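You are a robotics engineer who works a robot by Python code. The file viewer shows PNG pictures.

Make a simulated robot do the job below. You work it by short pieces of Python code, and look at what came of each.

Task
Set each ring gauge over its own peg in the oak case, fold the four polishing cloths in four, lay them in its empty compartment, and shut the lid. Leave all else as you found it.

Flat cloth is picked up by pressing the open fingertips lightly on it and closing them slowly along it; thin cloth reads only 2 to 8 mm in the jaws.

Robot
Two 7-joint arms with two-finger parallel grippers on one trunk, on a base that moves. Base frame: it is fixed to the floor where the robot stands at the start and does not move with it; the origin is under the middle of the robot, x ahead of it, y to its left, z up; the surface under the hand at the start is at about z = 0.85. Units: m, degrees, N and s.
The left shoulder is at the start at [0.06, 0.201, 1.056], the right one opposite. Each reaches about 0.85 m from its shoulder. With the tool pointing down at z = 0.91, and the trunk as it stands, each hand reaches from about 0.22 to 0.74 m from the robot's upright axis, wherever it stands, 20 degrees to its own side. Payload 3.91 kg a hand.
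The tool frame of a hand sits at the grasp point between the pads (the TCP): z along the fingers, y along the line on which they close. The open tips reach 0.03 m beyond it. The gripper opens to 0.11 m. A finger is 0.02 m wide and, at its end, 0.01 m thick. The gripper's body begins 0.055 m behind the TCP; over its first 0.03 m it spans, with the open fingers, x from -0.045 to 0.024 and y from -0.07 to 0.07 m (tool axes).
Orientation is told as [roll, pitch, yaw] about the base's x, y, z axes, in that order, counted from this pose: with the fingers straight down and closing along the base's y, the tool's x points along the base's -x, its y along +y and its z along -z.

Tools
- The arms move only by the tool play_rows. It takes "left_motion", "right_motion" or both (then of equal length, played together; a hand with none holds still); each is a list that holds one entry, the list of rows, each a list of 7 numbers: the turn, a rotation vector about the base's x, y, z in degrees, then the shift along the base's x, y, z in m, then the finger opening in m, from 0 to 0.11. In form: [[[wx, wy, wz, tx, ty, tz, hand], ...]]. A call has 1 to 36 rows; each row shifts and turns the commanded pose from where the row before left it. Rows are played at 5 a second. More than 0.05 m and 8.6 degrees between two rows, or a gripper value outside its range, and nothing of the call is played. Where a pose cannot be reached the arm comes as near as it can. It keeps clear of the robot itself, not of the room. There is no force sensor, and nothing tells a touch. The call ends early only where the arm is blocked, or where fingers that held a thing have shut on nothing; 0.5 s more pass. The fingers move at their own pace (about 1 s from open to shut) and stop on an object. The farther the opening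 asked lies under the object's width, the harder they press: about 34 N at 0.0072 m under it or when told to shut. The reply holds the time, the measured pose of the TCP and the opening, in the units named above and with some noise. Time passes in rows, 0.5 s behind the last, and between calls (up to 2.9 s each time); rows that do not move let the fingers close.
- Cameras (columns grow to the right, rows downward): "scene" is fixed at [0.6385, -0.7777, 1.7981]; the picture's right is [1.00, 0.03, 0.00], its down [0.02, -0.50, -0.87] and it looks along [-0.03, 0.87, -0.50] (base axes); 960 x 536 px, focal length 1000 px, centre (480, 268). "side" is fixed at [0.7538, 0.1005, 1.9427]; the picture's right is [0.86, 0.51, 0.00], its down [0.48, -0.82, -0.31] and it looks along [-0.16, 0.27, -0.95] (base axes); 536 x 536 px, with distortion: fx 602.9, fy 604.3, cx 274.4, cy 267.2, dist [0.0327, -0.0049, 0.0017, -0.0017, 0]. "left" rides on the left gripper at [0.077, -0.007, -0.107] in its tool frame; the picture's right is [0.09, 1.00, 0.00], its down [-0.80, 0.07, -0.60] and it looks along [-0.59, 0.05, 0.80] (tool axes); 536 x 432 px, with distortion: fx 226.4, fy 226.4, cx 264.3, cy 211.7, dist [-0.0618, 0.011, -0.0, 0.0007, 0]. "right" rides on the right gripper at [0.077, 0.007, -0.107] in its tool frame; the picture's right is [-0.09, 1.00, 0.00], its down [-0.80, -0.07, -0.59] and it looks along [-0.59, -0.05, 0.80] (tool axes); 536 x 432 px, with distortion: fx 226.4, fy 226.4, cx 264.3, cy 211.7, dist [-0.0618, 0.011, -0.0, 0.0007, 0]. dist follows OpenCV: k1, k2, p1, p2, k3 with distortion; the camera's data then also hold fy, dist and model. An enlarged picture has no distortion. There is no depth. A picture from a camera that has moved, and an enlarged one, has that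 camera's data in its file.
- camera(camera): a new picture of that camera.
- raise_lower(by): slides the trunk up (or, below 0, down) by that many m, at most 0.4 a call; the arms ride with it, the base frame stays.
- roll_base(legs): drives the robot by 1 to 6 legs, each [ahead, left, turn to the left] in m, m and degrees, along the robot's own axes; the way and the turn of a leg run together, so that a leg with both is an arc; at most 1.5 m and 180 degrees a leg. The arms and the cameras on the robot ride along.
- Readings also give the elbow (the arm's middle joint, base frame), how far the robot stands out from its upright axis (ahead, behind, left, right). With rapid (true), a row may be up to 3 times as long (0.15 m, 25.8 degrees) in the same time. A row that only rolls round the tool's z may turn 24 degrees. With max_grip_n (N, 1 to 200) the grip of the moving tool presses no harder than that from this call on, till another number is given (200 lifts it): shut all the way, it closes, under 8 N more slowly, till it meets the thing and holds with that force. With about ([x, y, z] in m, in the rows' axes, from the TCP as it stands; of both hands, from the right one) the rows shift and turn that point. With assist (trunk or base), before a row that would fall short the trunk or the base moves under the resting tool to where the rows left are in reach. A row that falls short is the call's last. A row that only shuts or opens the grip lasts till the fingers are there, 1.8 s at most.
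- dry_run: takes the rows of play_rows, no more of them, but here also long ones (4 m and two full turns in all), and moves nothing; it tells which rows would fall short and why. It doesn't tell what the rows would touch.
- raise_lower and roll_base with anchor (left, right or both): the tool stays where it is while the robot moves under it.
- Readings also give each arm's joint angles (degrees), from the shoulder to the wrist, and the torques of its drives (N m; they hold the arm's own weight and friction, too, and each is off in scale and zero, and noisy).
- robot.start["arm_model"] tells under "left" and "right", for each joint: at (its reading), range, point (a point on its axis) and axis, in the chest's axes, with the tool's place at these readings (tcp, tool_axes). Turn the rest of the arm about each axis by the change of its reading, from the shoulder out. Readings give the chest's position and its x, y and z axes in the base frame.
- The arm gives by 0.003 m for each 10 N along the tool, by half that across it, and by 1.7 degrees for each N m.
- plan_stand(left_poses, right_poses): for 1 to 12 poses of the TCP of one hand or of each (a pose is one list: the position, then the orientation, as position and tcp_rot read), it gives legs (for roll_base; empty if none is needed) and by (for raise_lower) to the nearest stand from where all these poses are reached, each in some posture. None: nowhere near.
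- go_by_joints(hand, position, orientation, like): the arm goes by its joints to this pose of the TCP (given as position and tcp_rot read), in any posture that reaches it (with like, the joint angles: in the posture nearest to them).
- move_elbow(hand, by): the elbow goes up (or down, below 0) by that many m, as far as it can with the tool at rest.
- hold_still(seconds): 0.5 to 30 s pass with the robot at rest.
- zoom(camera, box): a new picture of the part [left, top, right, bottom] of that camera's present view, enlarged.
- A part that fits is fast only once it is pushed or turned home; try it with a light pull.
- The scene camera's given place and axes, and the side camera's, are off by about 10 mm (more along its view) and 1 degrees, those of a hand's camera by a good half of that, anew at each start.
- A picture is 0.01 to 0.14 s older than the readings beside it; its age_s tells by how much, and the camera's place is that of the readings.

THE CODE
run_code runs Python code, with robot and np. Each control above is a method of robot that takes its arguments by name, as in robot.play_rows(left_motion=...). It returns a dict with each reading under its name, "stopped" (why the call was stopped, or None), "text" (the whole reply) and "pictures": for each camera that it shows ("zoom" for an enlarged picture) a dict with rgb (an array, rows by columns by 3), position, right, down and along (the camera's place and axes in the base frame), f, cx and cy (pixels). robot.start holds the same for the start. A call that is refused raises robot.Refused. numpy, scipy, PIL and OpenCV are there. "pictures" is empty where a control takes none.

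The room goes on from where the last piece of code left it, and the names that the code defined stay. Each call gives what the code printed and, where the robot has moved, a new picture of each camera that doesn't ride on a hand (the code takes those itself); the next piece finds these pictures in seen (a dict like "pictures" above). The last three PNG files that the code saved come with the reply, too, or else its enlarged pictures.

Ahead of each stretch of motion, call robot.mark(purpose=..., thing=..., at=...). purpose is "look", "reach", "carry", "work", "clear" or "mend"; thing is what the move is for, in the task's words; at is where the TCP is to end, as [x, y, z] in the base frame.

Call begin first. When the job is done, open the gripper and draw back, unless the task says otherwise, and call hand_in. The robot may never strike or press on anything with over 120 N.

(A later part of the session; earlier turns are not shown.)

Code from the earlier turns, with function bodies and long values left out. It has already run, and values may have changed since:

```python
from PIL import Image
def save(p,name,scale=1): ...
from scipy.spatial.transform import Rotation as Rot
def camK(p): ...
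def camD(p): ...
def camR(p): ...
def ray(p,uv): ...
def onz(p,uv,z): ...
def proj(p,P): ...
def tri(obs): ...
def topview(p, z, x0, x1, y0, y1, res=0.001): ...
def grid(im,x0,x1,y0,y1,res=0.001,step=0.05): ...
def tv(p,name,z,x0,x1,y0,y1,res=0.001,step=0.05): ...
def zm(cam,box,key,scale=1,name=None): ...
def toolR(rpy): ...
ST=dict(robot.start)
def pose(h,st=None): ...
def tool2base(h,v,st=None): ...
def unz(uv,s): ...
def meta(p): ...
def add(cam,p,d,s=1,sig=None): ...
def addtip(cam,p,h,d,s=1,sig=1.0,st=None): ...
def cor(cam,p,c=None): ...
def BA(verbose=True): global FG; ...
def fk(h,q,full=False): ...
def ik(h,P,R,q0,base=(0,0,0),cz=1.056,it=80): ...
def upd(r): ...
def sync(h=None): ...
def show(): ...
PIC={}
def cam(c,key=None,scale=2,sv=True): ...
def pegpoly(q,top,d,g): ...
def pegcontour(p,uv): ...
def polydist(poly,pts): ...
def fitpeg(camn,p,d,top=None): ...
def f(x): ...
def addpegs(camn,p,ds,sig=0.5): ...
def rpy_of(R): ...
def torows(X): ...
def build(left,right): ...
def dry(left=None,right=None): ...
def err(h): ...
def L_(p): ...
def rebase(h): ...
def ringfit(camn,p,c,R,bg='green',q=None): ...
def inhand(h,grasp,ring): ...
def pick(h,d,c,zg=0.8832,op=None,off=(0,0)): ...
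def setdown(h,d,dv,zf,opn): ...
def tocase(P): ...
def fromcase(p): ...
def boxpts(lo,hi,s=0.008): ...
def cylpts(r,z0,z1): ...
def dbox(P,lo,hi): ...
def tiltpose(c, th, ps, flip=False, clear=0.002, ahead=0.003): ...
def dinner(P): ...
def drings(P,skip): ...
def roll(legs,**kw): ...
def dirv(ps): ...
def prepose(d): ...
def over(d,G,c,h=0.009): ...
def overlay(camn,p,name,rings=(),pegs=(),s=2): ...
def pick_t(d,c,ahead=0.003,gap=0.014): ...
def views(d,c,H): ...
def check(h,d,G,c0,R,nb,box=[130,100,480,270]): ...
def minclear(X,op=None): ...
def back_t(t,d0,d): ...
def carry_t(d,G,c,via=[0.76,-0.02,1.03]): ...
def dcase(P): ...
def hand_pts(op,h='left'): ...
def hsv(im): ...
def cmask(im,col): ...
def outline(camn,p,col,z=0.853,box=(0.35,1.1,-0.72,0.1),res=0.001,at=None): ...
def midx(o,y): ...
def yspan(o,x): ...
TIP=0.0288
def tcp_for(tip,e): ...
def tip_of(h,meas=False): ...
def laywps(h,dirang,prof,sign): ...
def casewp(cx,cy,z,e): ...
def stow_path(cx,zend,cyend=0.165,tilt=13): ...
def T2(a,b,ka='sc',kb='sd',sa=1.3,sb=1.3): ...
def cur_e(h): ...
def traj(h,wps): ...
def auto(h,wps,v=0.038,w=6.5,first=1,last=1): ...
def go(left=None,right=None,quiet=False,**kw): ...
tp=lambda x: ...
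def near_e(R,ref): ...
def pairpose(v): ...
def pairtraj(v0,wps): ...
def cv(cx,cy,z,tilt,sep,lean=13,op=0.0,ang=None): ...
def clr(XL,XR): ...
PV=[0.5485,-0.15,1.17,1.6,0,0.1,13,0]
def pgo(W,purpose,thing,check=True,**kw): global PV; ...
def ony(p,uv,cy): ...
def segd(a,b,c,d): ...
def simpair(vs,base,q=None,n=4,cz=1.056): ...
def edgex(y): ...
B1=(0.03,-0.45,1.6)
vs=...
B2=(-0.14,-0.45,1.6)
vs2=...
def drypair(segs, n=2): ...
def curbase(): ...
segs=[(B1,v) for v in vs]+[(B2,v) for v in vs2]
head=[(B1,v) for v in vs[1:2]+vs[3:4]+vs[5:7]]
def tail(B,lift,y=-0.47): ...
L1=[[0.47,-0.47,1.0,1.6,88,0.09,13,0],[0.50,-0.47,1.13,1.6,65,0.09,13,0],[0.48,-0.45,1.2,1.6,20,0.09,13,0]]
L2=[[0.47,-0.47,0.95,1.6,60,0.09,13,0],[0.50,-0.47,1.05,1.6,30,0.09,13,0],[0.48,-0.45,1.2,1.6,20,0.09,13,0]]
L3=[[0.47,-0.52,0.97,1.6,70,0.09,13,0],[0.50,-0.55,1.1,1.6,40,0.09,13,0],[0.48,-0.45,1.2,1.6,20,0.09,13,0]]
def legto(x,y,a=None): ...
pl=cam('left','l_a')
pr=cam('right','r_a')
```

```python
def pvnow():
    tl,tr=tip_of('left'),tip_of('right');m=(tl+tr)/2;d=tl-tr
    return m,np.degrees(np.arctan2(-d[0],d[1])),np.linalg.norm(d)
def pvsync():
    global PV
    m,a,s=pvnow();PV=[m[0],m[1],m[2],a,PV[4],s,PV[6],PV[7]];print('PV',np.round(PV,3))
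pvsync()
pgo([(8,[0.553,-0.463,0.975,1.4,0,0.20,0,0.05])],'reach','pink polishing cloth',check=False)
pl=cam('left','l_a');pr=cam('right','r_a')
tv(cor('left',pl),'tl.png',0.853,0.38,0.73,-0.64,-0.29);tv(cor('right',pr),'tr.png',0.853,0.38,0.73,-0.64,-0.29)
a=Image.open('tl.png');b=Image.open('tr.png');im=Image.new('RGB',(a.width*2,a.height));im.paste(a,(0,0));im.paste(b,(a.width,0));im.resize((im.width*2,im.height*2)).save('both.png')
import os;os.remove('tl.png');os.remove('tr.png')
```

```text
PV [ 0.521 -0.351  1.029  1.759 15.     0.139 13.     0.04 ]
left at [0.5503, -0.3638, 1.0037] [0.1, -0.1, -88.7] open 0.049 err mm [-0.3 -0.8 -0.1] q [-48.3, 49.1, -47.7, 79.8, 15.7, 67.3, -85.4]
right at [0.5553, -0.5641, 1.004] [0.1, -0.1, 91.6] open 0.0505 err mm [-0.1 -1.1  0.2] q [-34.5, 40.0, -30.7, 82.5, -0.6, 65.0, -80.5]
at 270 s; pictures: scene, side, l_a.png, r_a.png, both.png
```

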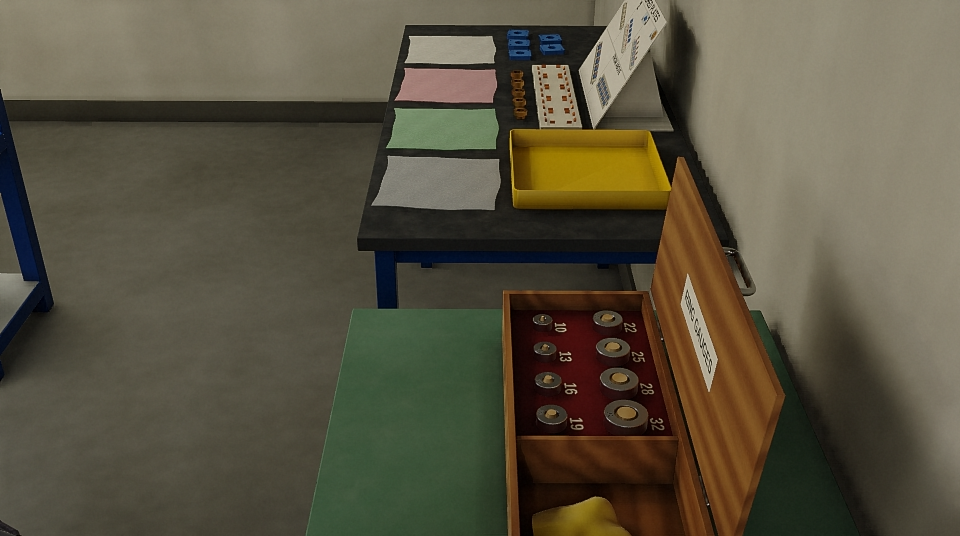

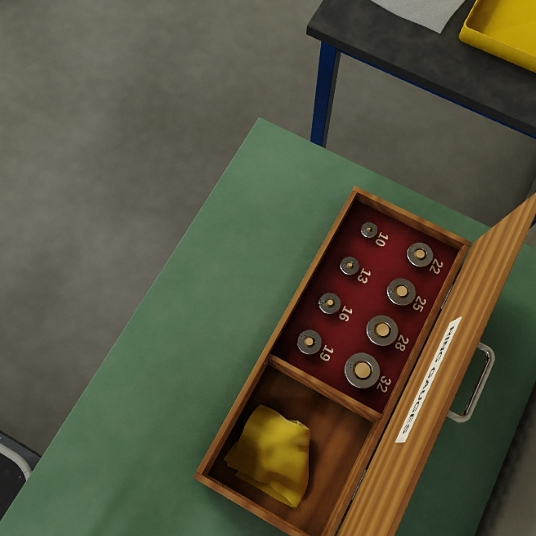

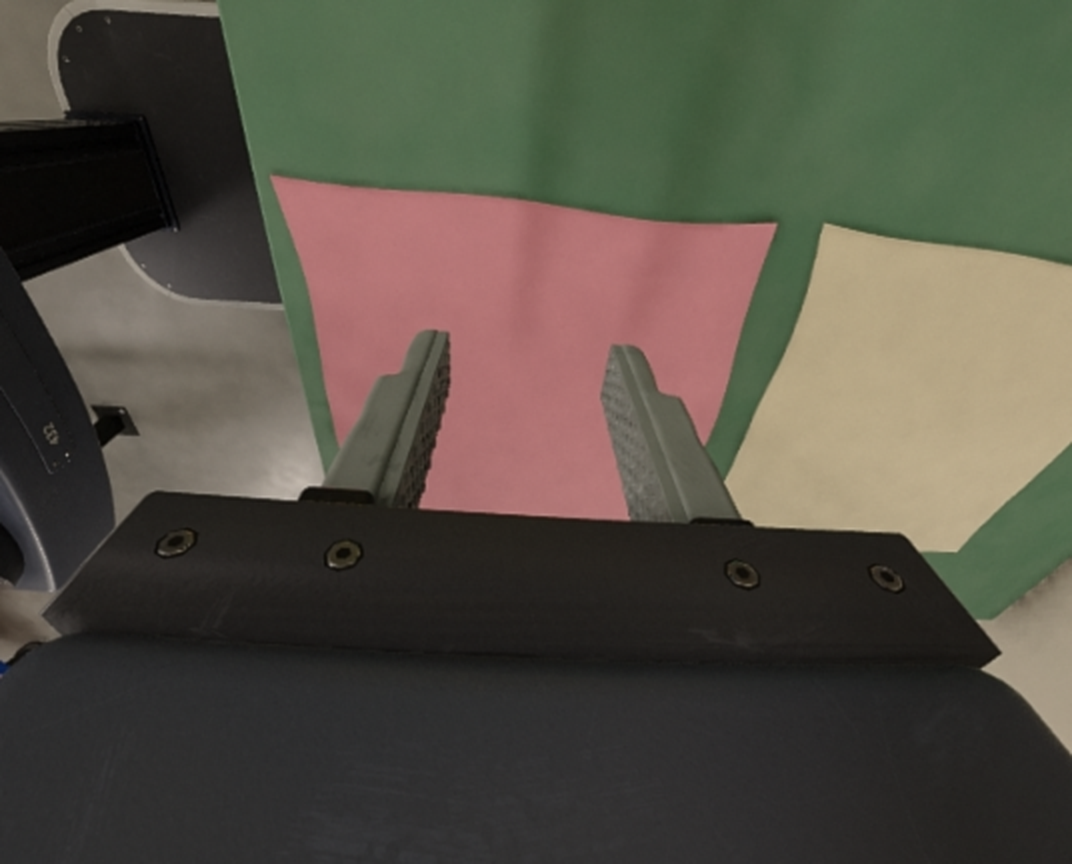

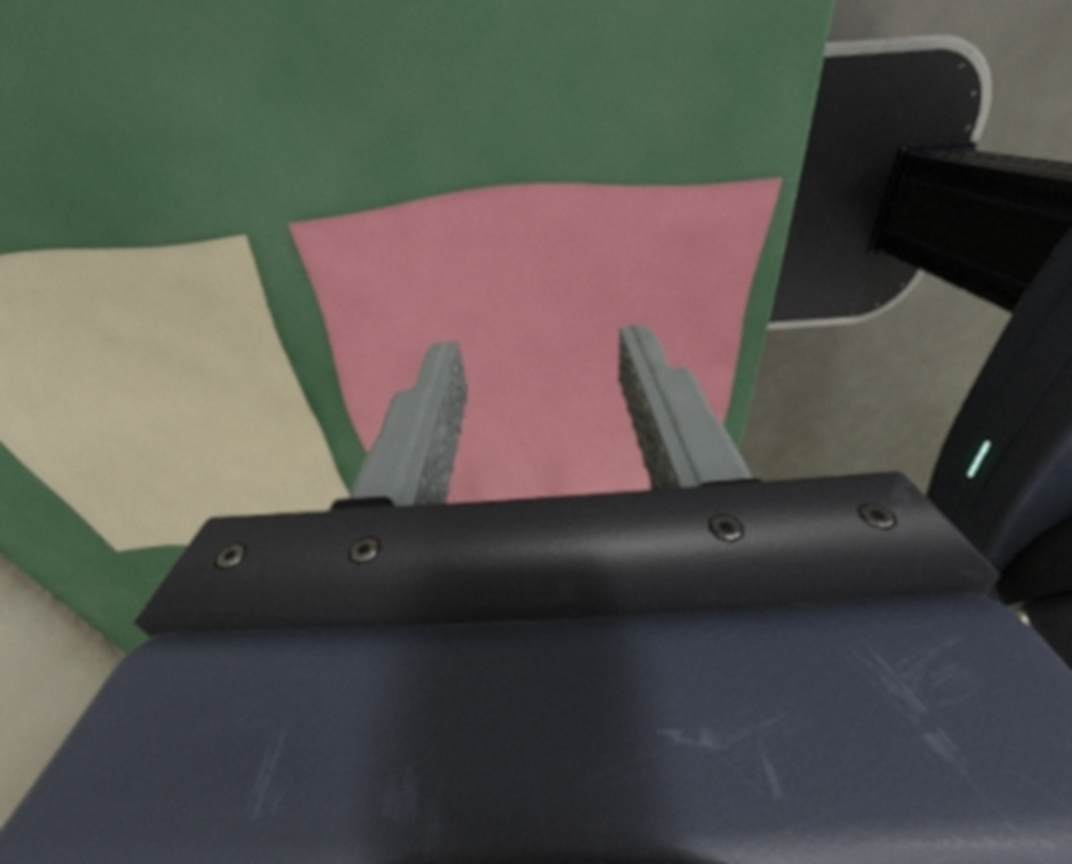

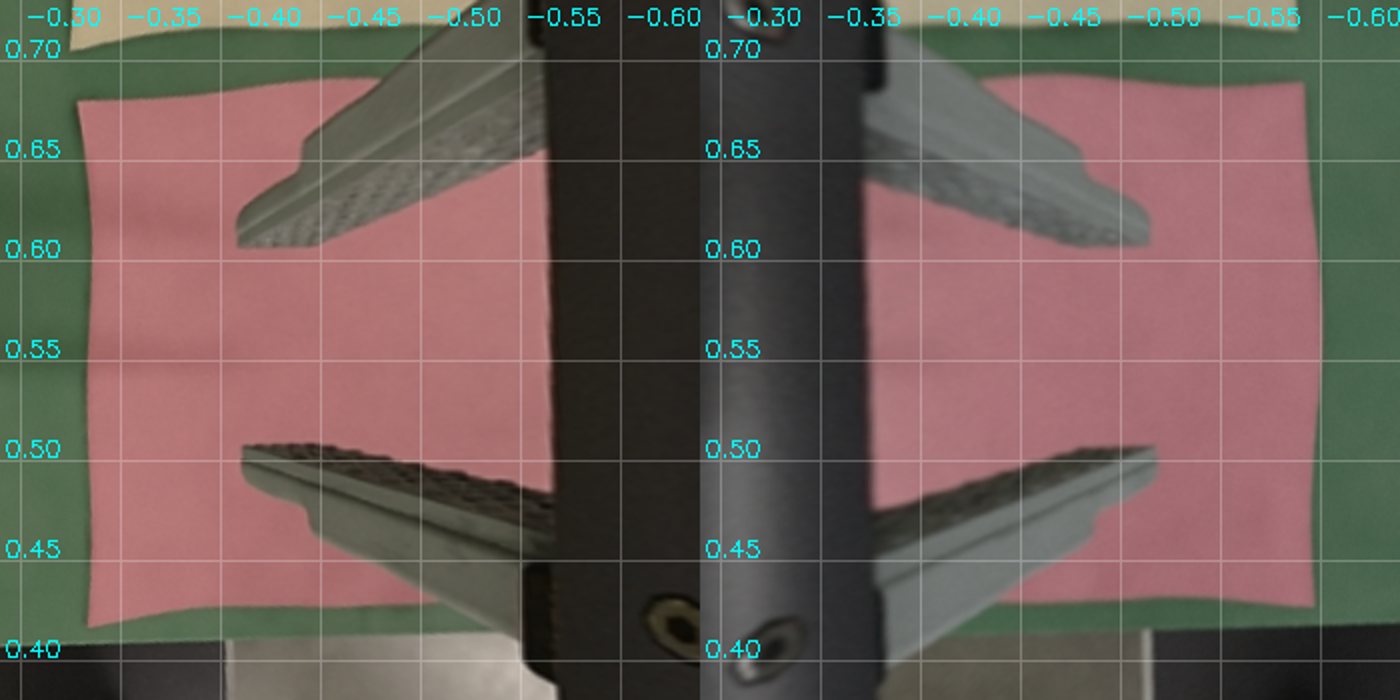

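```python
PK=[0.555,-0.467,0.8797-TIP,1.5,0,0.205,0,0.05]
def mod(v,**k):
    v=list(v)
    for n,x in k.items(): v[dict(x=0,y=1,z=2,ang=3,tilt=4,sep=5,lean=6,op=7)[n]]=x
    return v
pgo([(5,mod(PK,z=0.862)),(8,PK),(9,PK)],'reach','pink polishing cloth',check=False)
pgo([(10,mod(PK,op=0.0)),(11,mod(PK,op=0.0))],'work','pink polishing cloth',check=False)
show()
cam('left','l_a');cam('right','r_a')
```

```text
left at [0.5519, -0.3661, 0.8816] [0.1, -0.2, -88.7] open 0.049 err mm [-0.4 -1.6  1.9] q [-41.6, 59.4, -41.6, 85.4, 20.5, 50.6, -88.7]
right at [0.5571, -0.571, 0.8816] [0.1, -0.2, 91.6] open 0.0479 err mm [-0.6 -1.5  1.9] q [-26.8, 50.5, -26.9, 88.4, 1.0, 47.4, -82.6]
left at [0.5527, -0.3658, 0.8815] [0.2, -0.1, -88.6] open 0.0023 err mm [ 0.4 -1.3  1.8] q [-41.6, 59.4, -41.6, 85.3, 20.3, 50.6, -88.5]
right at [0.5577, -0.5711, 0.8815] [0.0, -0.2, 91.4] open 0.0023 err mm [ 0.  -1.6  1.8] q [-26.7, 50.5, -26.9, 88.4, 1.0, 47.2, -82.4]
left [0.5527, -0.3658, 0.8815] [0.2, -0.1, -88.6] 0.0023 q [-41.6, 59.4, -41.6, 85.3, 20.3, 50.6, -88.5] tq [-4.56, -13.39, -1.81, -3.21, -0.05, -0.07, 0.0]
right [0.5577, -0.5711, 0.8815] [0.0, -0.2, 91.4] 0.0023 q [-26.7, 50.5, -26.9, 88.4, 1.0, 47.2, -82.4] tq [-4.59, -13.11, -0.34, -3.52, -0.09, -0.02, -0.01]
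base [0.0288, -0.454, 1.3] chest [0.034, -0.4503, 1.0565] t 279.0 stopped None
at 279 s; pictures: scene, side, l_a.png, r_a.png
```

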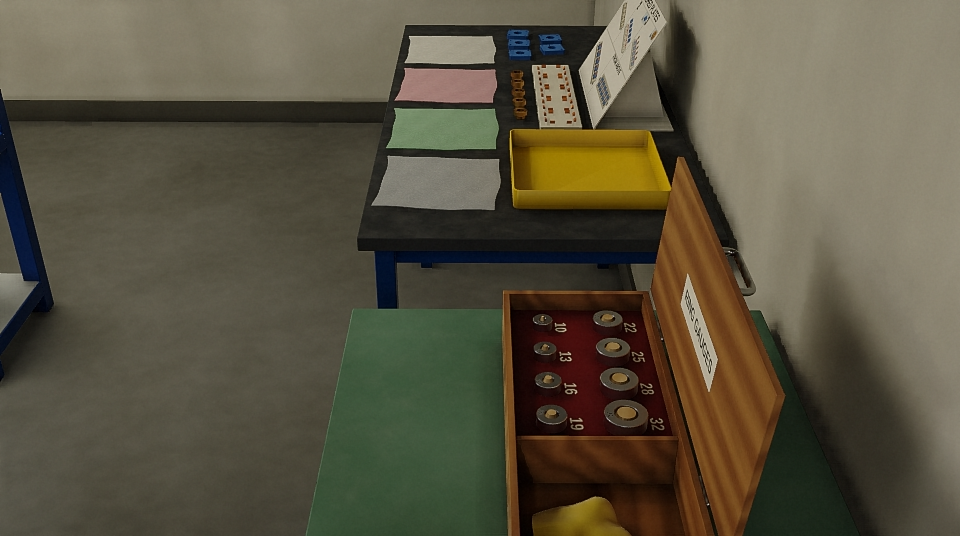

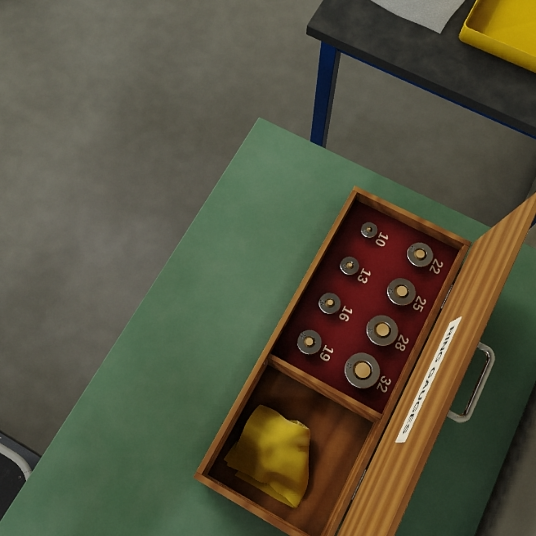

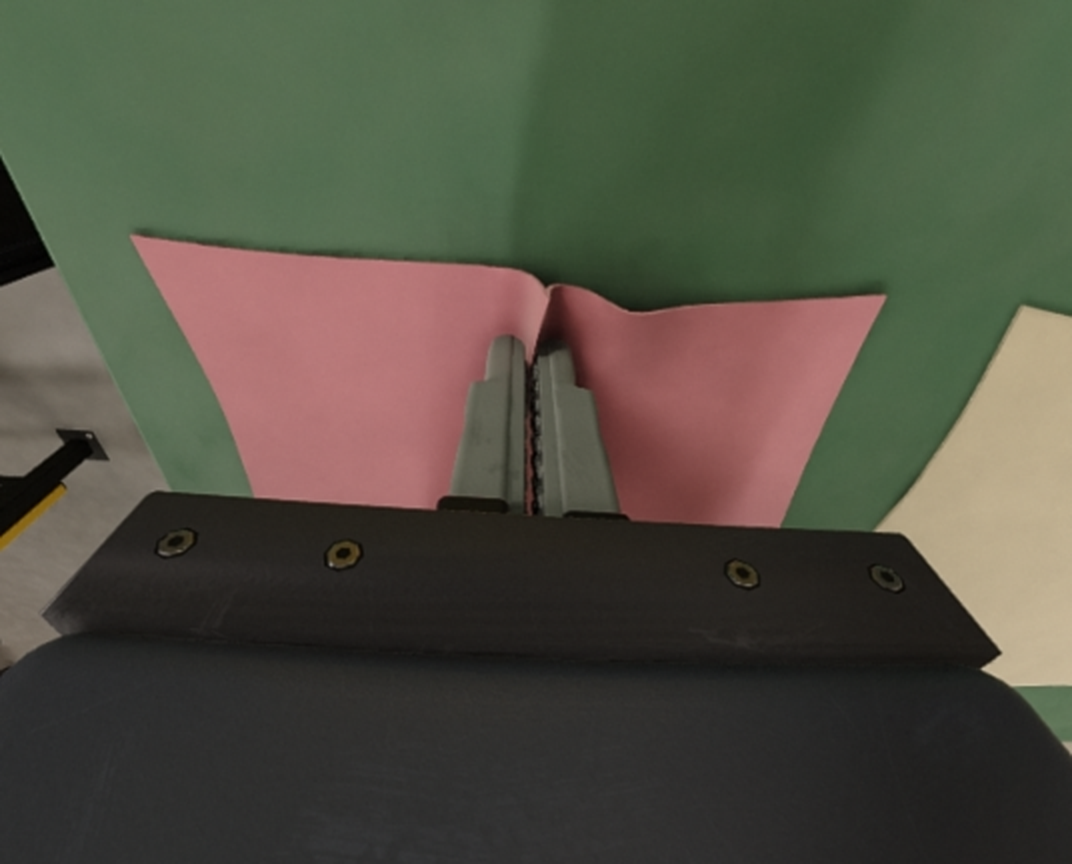

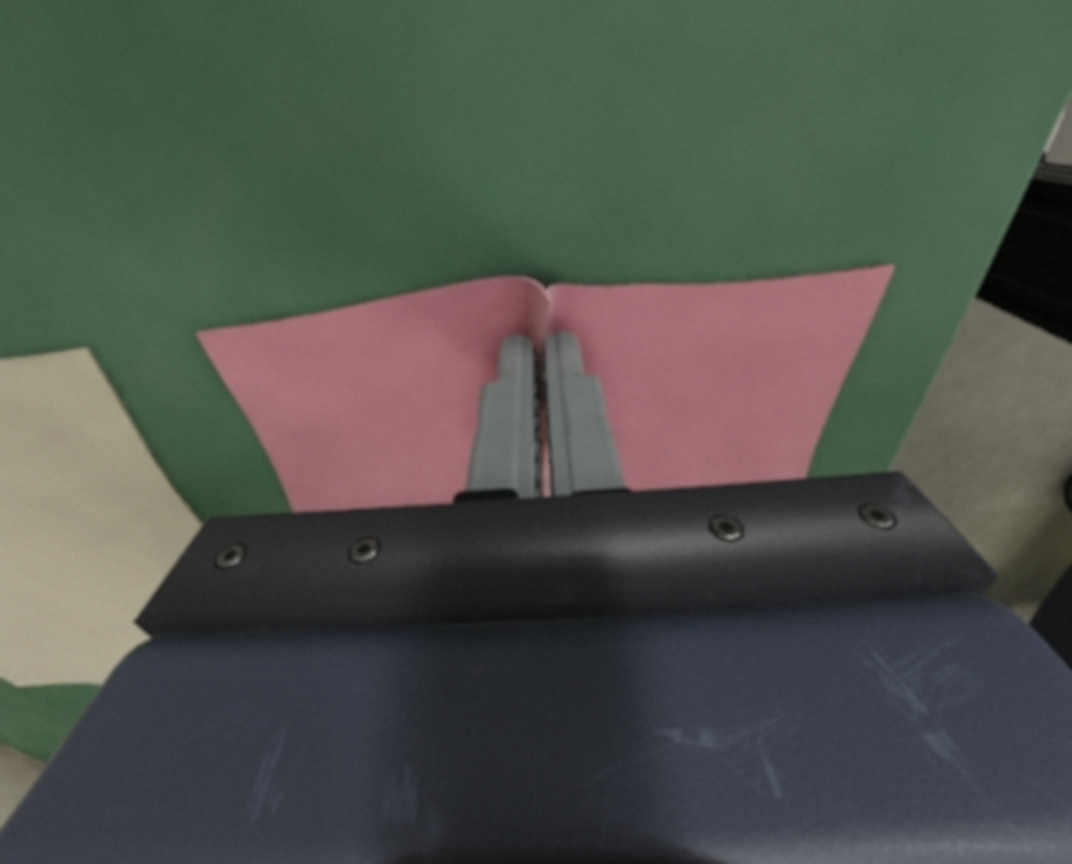

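```python
pl=cor('left',PIC['l_a']);pr=cor('right',PIC['r_a'])
for p,uvs in((pl,[(131,235),(886,295)]),(pr,[(894,265),(197,332)])):
    print([np.round(onz(p,unz(uv,2),0.8535),4).tolist() for uv in uvs])
print(tip_of('left'),tip_of('right'))
print('ridge end',np.round(onz(pl,unz((548,288),2),0.875),3),np.round(onz(pr,unz((549,288),2),0.875),3))
print('edge',[np.round(onz(pl,unz(uv,2),0.851),4).tolist() for uv in[(2,158),(60,285),(160,480)]],[np.round(onz(pr,unz(uv,2),0.851),4).tolist() for uv in[(1068,100),(980,285),(897,445)]])
print(edgex(-0.33),edgex(-0.6))
```

```text
[[0.4375, -0.3335, 0.8535], [0.6573, -0.3274, 0.8535]]
[[0.4504, -0.5976, 0.8535], [0.6708, -0.5908, 0.8535]]
[ 0.5523 -0.3645  0.8509] [ 0.5577 -0.5695  0.8509]
ridge end [ 0.553 -0.33   0.875] [ 0.555 -0.604  0.875]
edge [[0.4077, -0.3168, 0.851], [0.4069, -0.3512, 0.851], [0.4088, -0.4322, 0.851]] [[0.4187, -0.638, 0.851], [0.4169, -0.589, 0.851], [0.4172, -0.5229, 0.851]]
0.40741000000000005 0.415105
at 279 s; pictures: none, as the robot has not moved
```

```python
Y0=-0.40
def lv(s,z,tilt,op=0.0,sep=0.204,xc=0.5105,y0=Y0,sg=1):
    y=y0-sg*s;return [xc-0.0285*(y+0.47),y,z,91.6,sg*tilt,sep,0,op]
W=[(3,mod(PK,z=0.905,op=0,sep=0.204)),(6,mod(PK,z=0.97,ang=8,op=0,sep=0.204)),(9,[0.547,-0.455,0.995,28,0,0.204,0,0]),(16,[0.515,-0.405,0.995,80,0,0.204,0,0]),(19,lv(0,0.988,0))]
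XL,XR=pairtraj(PV,W);dry(XL,XR)
pgo(W,'work','pink polishing cloth',check=False)
cam('left','l_a');cam('right','r_a')
```

```text
every row is in reach
left at [0.4068, -0.4037, 1.0174] [0.2, 0.1, 1.4] open 0.0023 err mm [ 0.3 -0.9  0.6] q [-84.2, 51.4, -75.9, 106.1, 32.5, 67.0, -1.9]
right at [0.6105, -0.3982, 1.017] [0.0, -0.2, -178.4] open 0.0023 err mm [ 0.  -1.   0.2] q [-31.2, 60.1, -6.8, 47.8, -11.9, 81.9, -150.2]
at 284 s; pictures: scene, side, l_a.png, r_a.png
```

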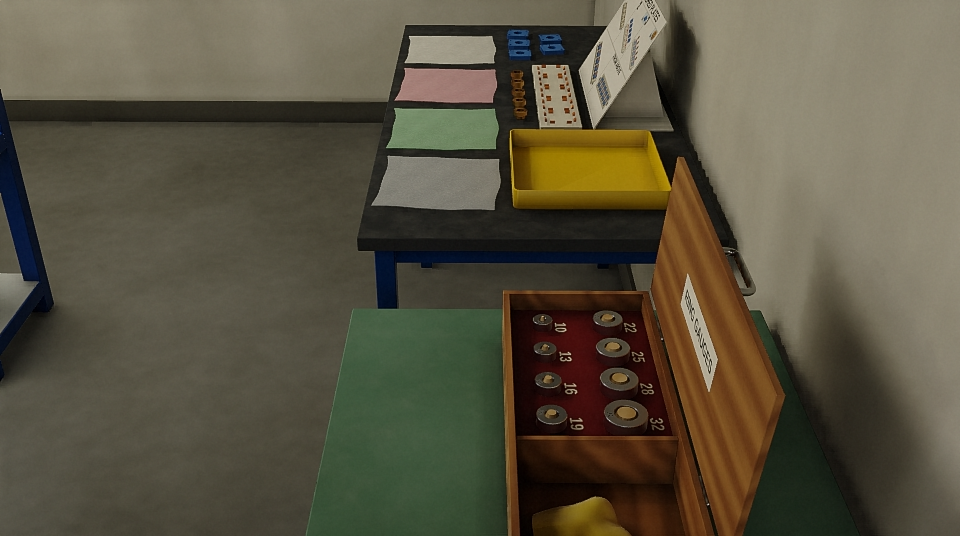

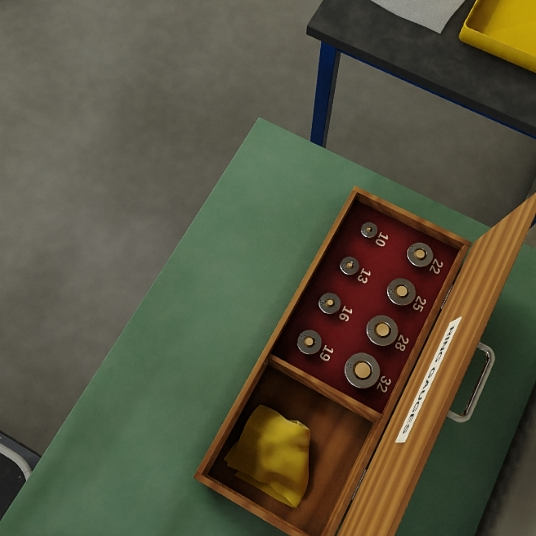

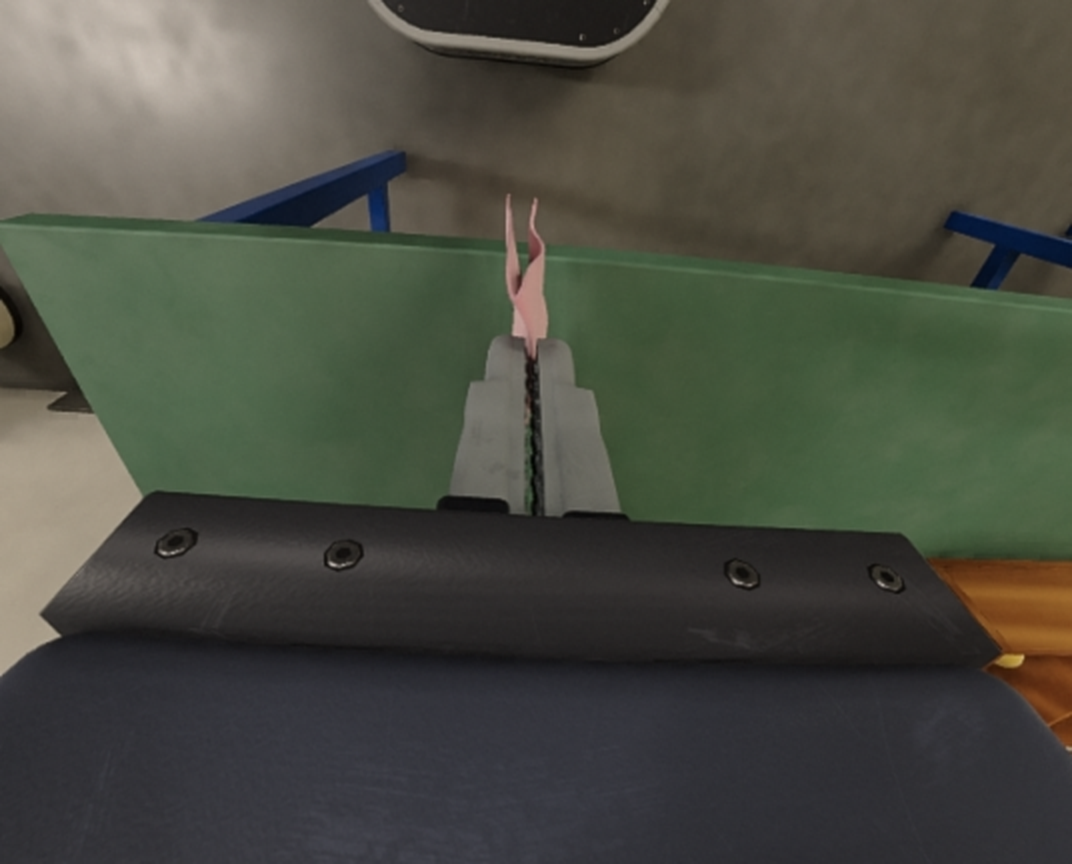

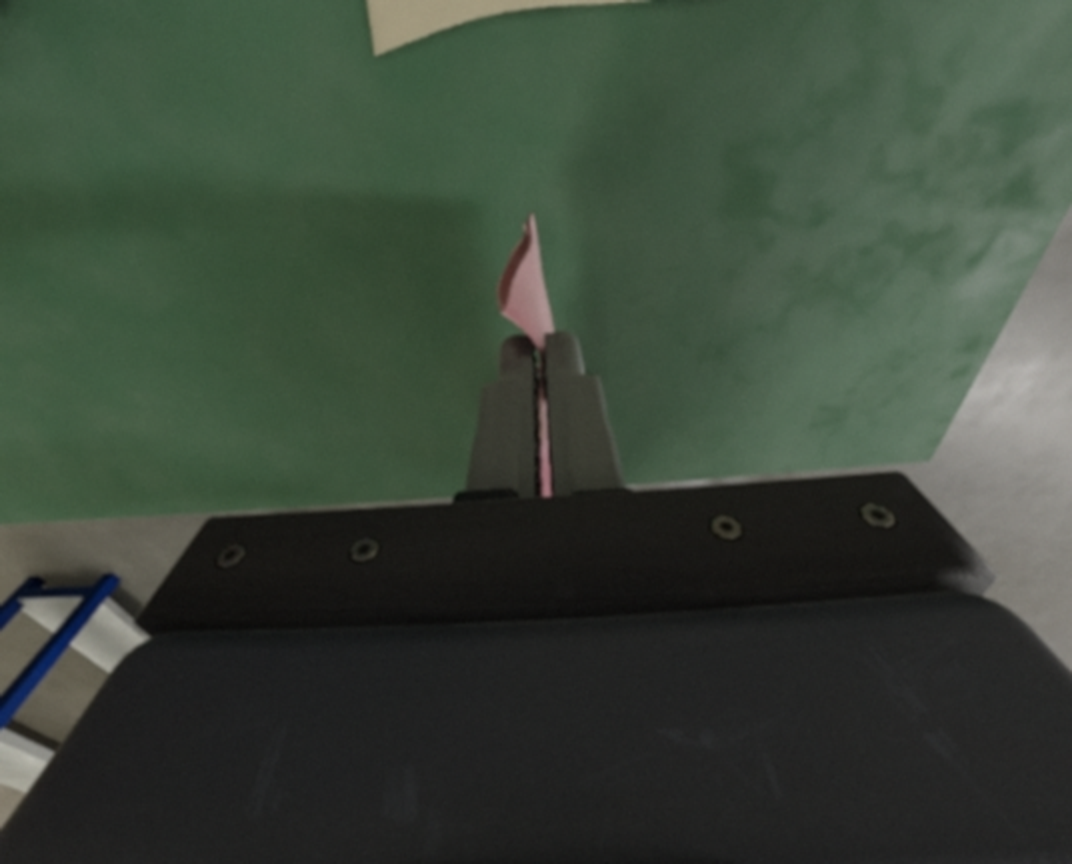

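```python
pl=cor('left',PIC['l_a']);pr=cor('right',PIC['r_a'])
print([np.round(onz(pl,unz(uv,2),0.878),4).tolist() for uv in[(508,195),(535,198)]],np.round(onz(pr,unz((531,213),2),0.878),4))
print('edge',[np.round(onz(pl,unz(uv,2),0.851),4).tolist() for uv in[(200,234),(450,250),(800,280)]])
W=[(3,lv(.014,.961,4)),(7,lv(.062,.918,10)),(11,lv(.108,.878,17)),(14,lv(.128,.865,20))]
XL,XR=pairtraj(PV,W);dry(XL,XR)
```

```text
[[0.3739, -0.4165, 0.878], [0.3738, -0.4034, 0.878]] [ 0.6352 -0.3961  0.878 ]
edge [[0.4144, -0.5916, 0.851], [0.4107, -0.4476, 0.851], [0.4038, -0.2369, 0.851]]
every row is in reach
at 284 s; pictures: scene, side
```

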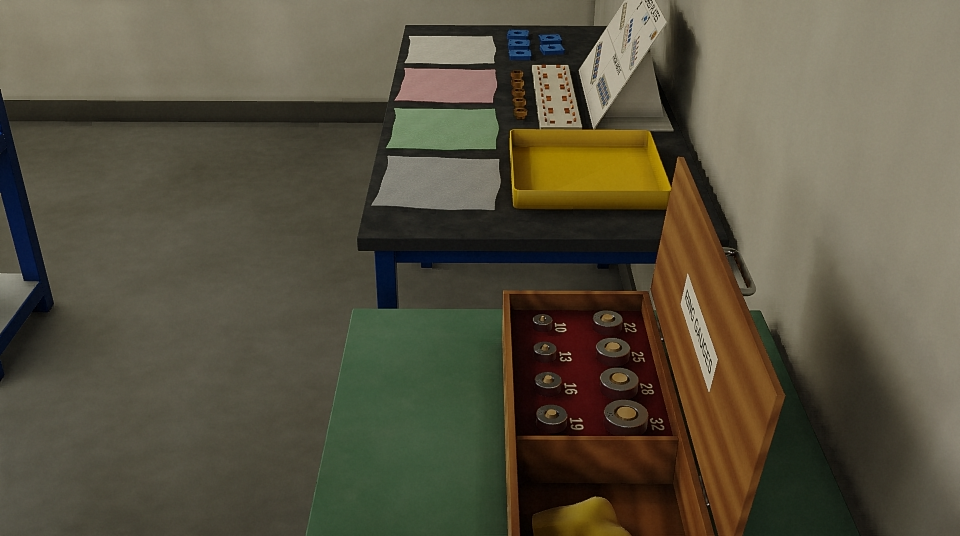

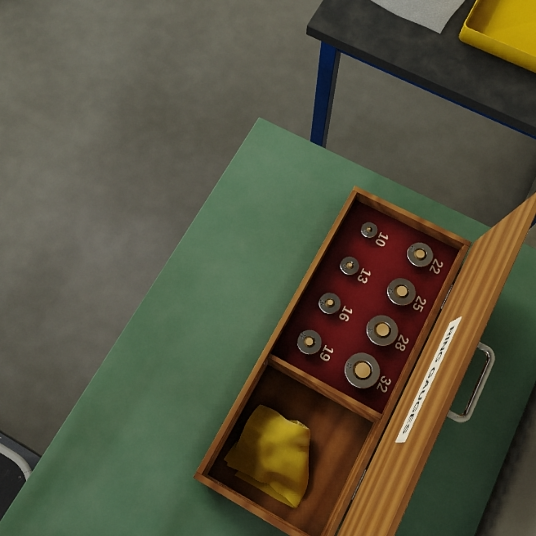

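```python
pgo(W,'work','pink polishing cloth',check=False)
cam('left','l_a');cam('right','r_a')
```

```text
left at [0.41, -0.5422, 0.8931] [19.8, 0.0, 1.6] open 0.0023 err mm [-0.5 -1.5  1. ] q [-83.7, 82.7, -61.5, 83.1, 36.2, 72.8, 22.0]
right at [0.6142, -0.5373, 0.8922] [-20.0, -0.1, -178.5] open 0.0023 err mm [-0.2 -2.3  0.1] q [3.2, 53.6, 13.3, 73.8, -13.3, 54.1, -167.5]
at 287 s; pictures: scene, side, l_a.png, r_a.png
```

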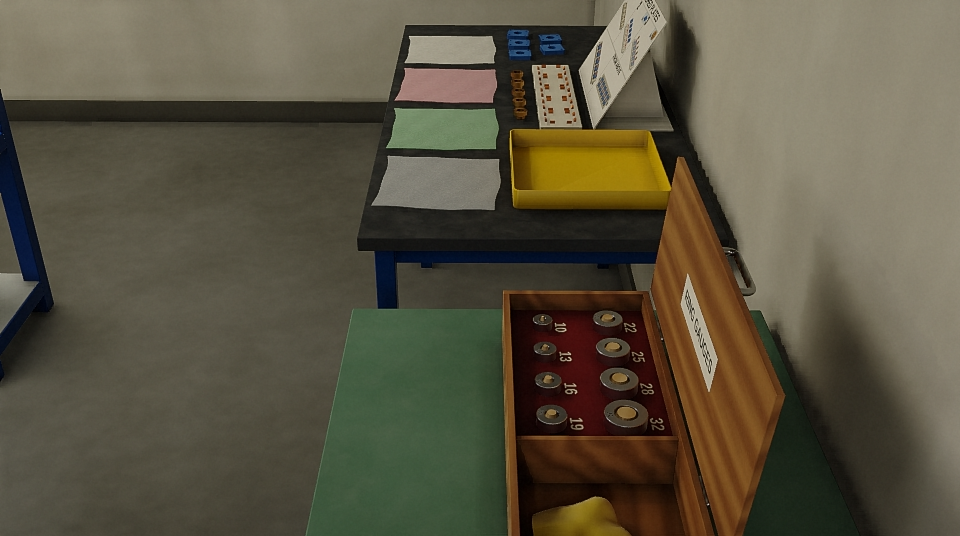

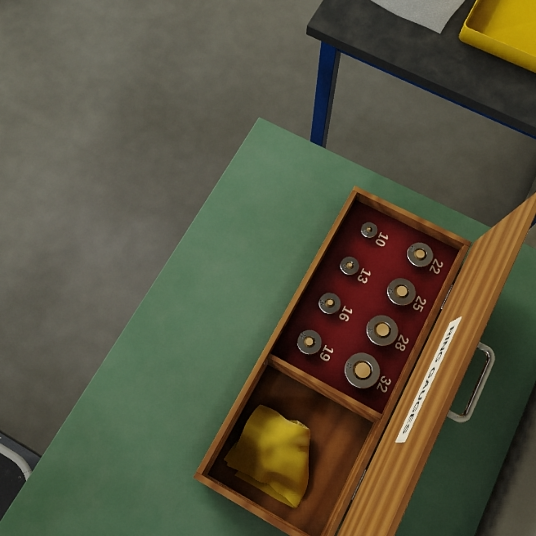

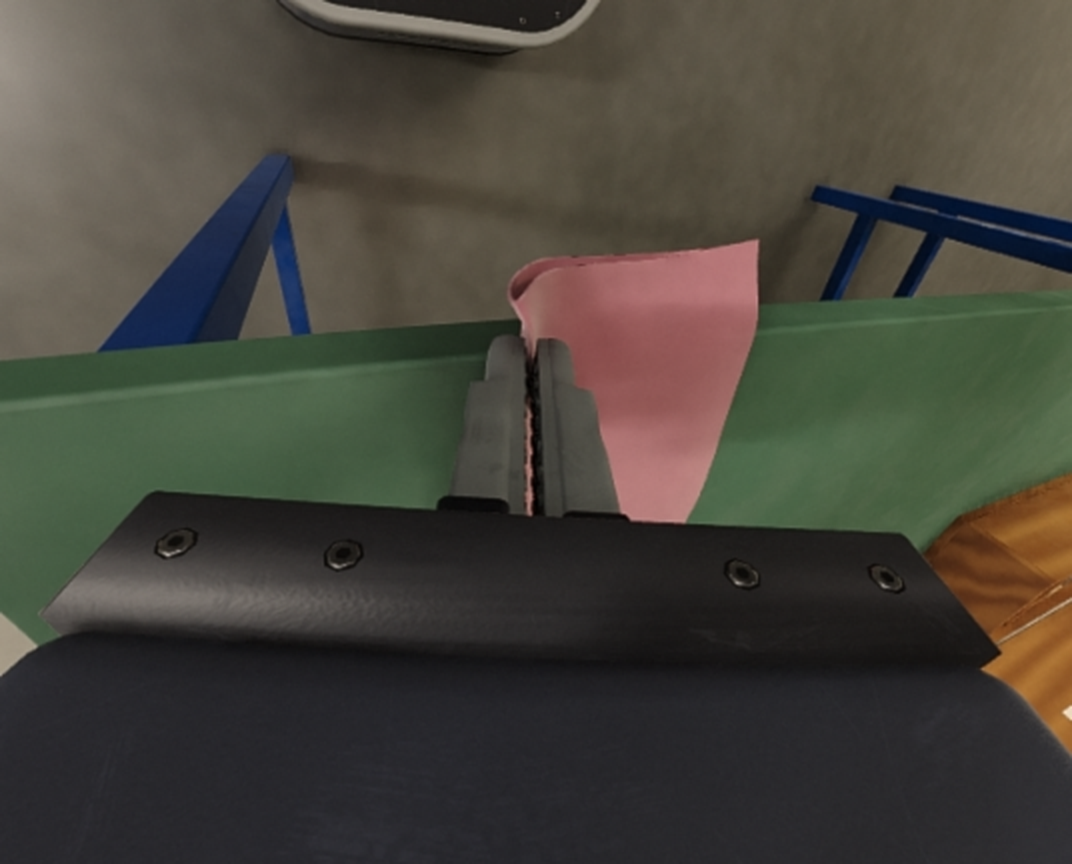

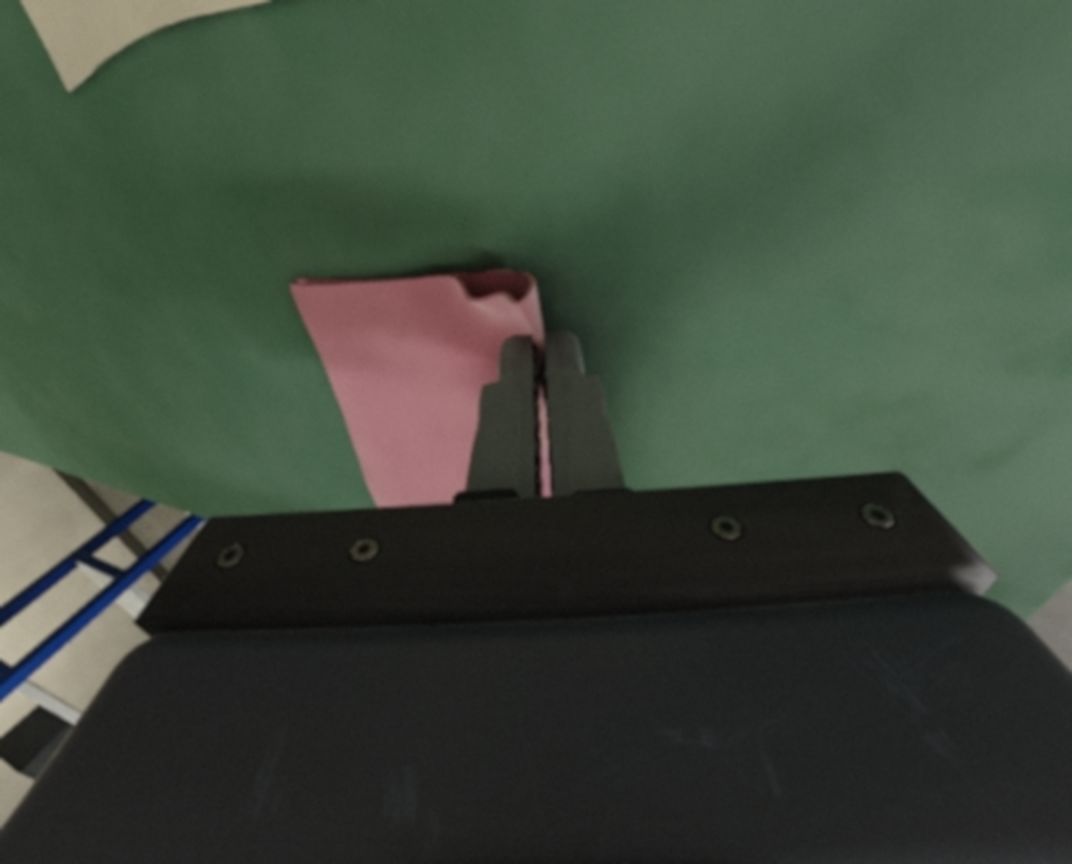

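```python
W=[(1,lv(.130,.866,20,op=0.012)),(3,lv(.138,.870,20,op=0.03)),(5,lv(.146,.89,20,op=0.035)),(9,lv(.14,.96,20,op=0.05))]
pgo(W,'clear','pink polishing cloth',check=False)
cam('left','l_a');cam('right','r_a')
```

```text
left at [0.411, -0.5544, 0.988] [20.3, 0.2, 1.5] open 0.0498 err mm [ 0.2 -1.7  0.9] q [-85.0, 75.9, -66.9, 76.0, 31.1, 85.8, 23.1]
right at [0.6149, -0.5481, 0.9874] [-20.2, -0.3, -178.4] open 0.0498 err mm [ 0.2 -1.1  0.3] q [4.7, 46.4, 20.8, 69.5, -16.1, 67.1, -163.6]
at 290 s; pictures: scene, side, l_a.png, r_a.png
```

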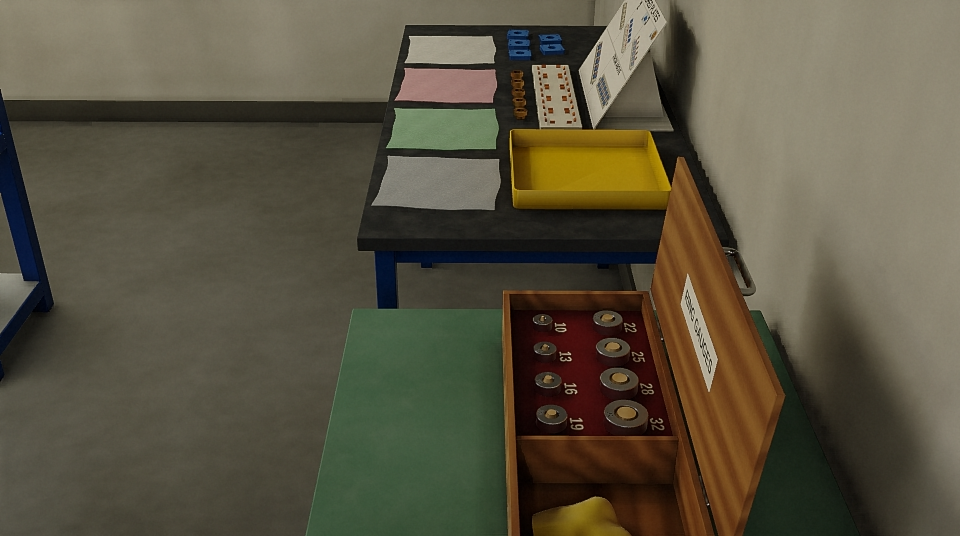

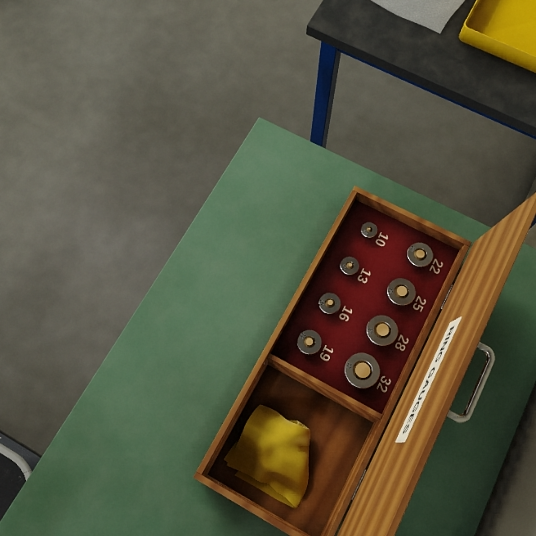

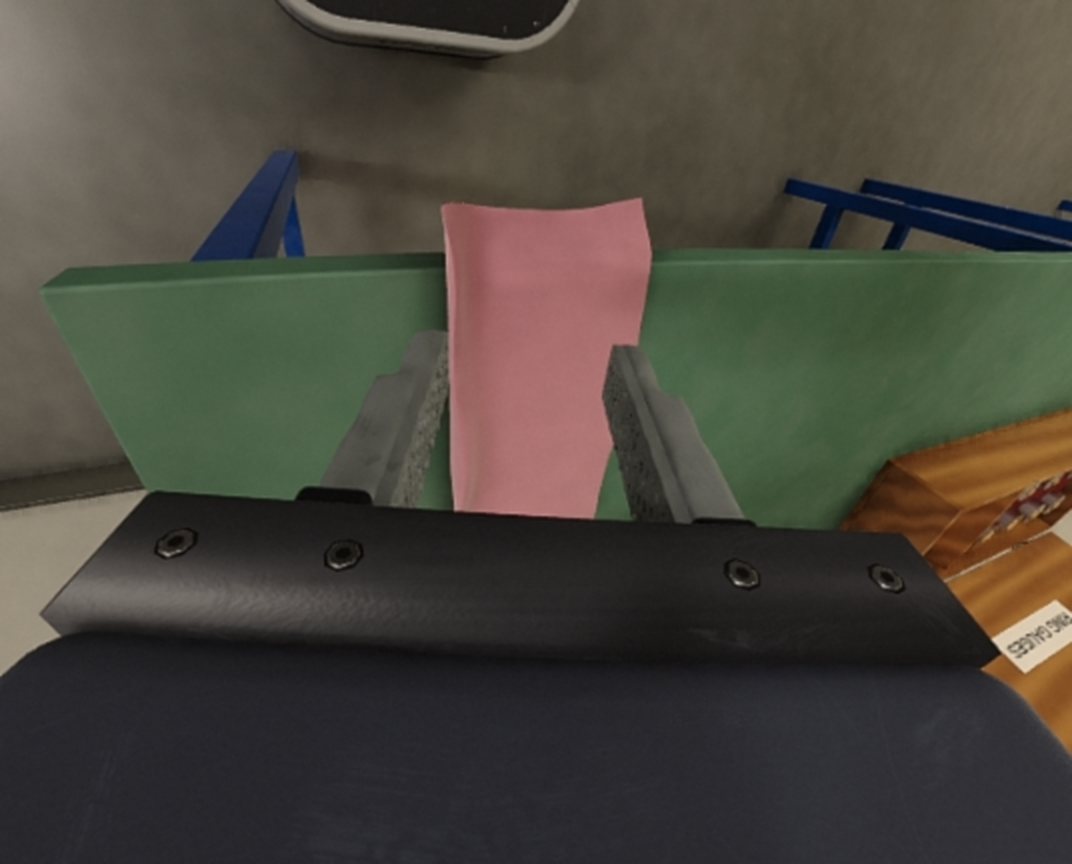

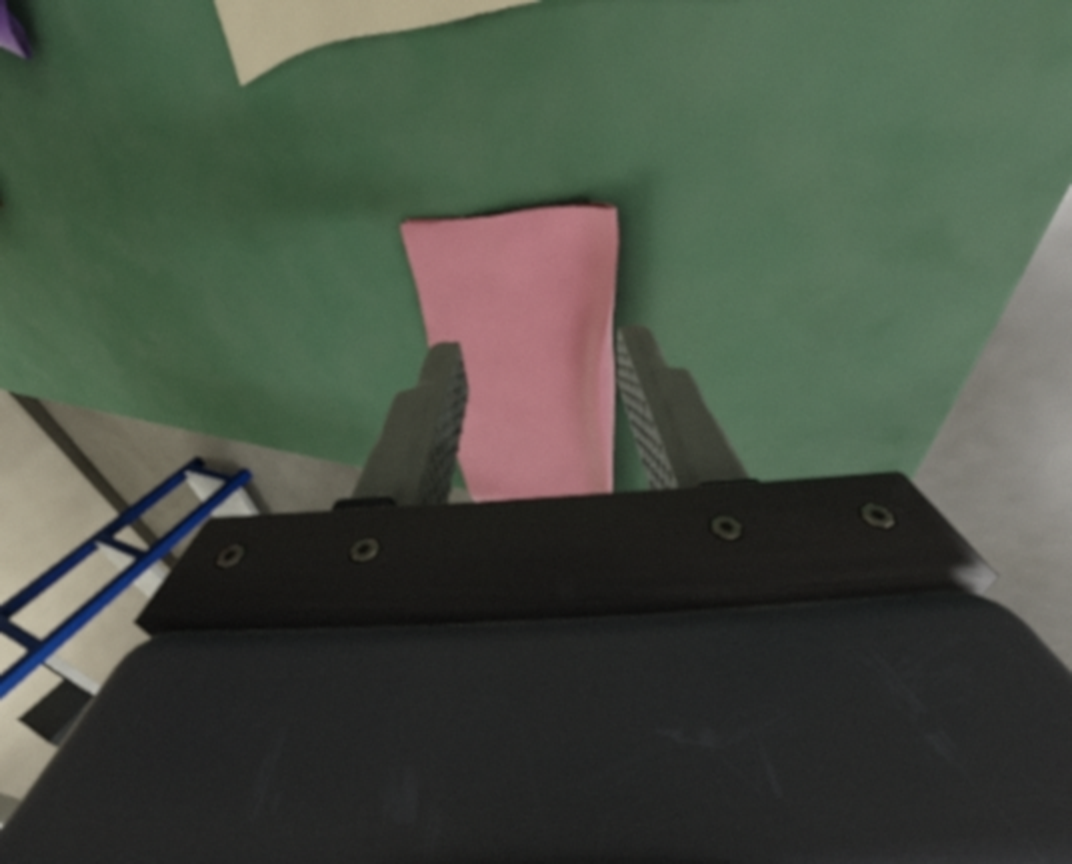

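```python
pl=cor('left',PIC['l_a']);pr=cor('right',PIC['r_a']);PIC['pl1']=pl
for z in(0.835,0.845,0.853): print('corner',z,np.round(onz(pl,unz((642,198),2),z),4))
for z in(0.853,0.865,0.875): print('crease',z,np.round(onz(pl,unz((442,207),2),z),4))
print('at edge',np.round(onz(pl,unz((651,262),2),0.853),4),'far',np.round(onz(pr,unz((401,225),2),0.854),4),np.round(onz(pr,unz((617,208),2),0.865),4))
def virt(B): # present pair vector as it will be after rolling to B
    b=curbase();return mod(PV,x=PV[0]+B[0]-b[0],y=PV[1]+B[1]-b[1])
CL=[0.405,-0.478,0.853,1.6,90,0.09,13,0]
for B in[(-0.14,-0.40,1.3),(-0.13,-0.38,1.3),(-0.11,-0.39,1.3),(-0.12,-0.43,1.3)]:
    seg=[virt(B),[0.335,-0.485,0.93,45,55,0.16,7,0],mod(CL,x=0.345,z=0.855),CL,[0.47,-0.478,0.95,1.6,62,0.088,13,0],[0.52,-0.478,1.06,1.6,32,0.088,13,0],[B[0]+0.58,-0.43,1.2,1.6,20,0.088,13,0],[B[0]+0.58,B[1]+0.11,1.2,1.6,15,0.088,13,0]]
    print(B,end=' ');drypair([(B,v) for v in seg],n=4)
```

```text
corner 0.835 [ 0.3765 -0.4299  0.835 ]
corner 0.845 [ 0.3751 -0.4367  0.845 ]
corner 0.853 [ 0.374  -0.4422  0.853 ]
crease 0.853 [ 0.3836 -0.5506  0.853 ]
crease 0.865 [ 0.3814 -0.5531  0.865 ]
crease 0.875 [ 0.3795 -0.5551  0.875 ]
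at edge [ 0.4084 -0.4258  0.853 ] far [ 0.6311 -0.4153  0.854 ] [ 0.6429 -0.5424  0.865 ]
(-0.14, -0.4, 1.3) 29 right hand would fall short: row 19 (row 19: joint 7 at its end (1 is at the shoulder); short by 0.008 m and 2.0 degrees; no clear posture reaches the last pose from here; it does with the base 0.1 m ahead and 0.0 to the left; it does with the tool turned by [1.0, -15.0, -3.0] degrees about the base axes; with assist the robot looks for a place from which the rows are in reach)
(-0.13, -0.38, 1.3) 29 every row is in reach
(-0.11, -0.39, 1.3) 29 left hand would fall short: row 8, 9, 10, 11, 12, 13 (row 8: the arm would meet the robot's body; short by 0.008 m and 5.0 degrees; another posture of the arm reaches the last pose; with assist the robot looks for a place from which the rows are in reach)
right hand would fall short: row 9, 13 (row 9: the arm would meet the robot's body; short by 0.006 m and 3.0 degrees; no clear posture reaches the last pose from here; it does with the base 0.1 m ahead and 0.0 to the left; it does with the tool turned by [1.0, -15.0, -3.0] degrees about the base axes; with assist the robot looks for a place from which the rows are in reach)
(-0.12, -0.43, 1.3) 29 left hand would fall short: row 9, 10, 11, 12, 13, 14 (row 9: the arm would meet the other arm; short by 0.029 m and 17.0 degrees; another posture of the arm reaches the last pose; with assist the robot looks for a place from which the rows are in reach)
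right hand would fall short: row 14 (row 14: the arm would meet the other arm; short by 0.023 m and 5.0 degrees; no clear posture reaches the last pose from here; it does with the base 0.1 m ahead and 0.0 to the left; it does with the tool turned by [1.0, -15.0, -3.0] degrees about the base axes; with assist the robot looks for a place from which the rows are in reach)
at 290 s; pictures: scene, side
```

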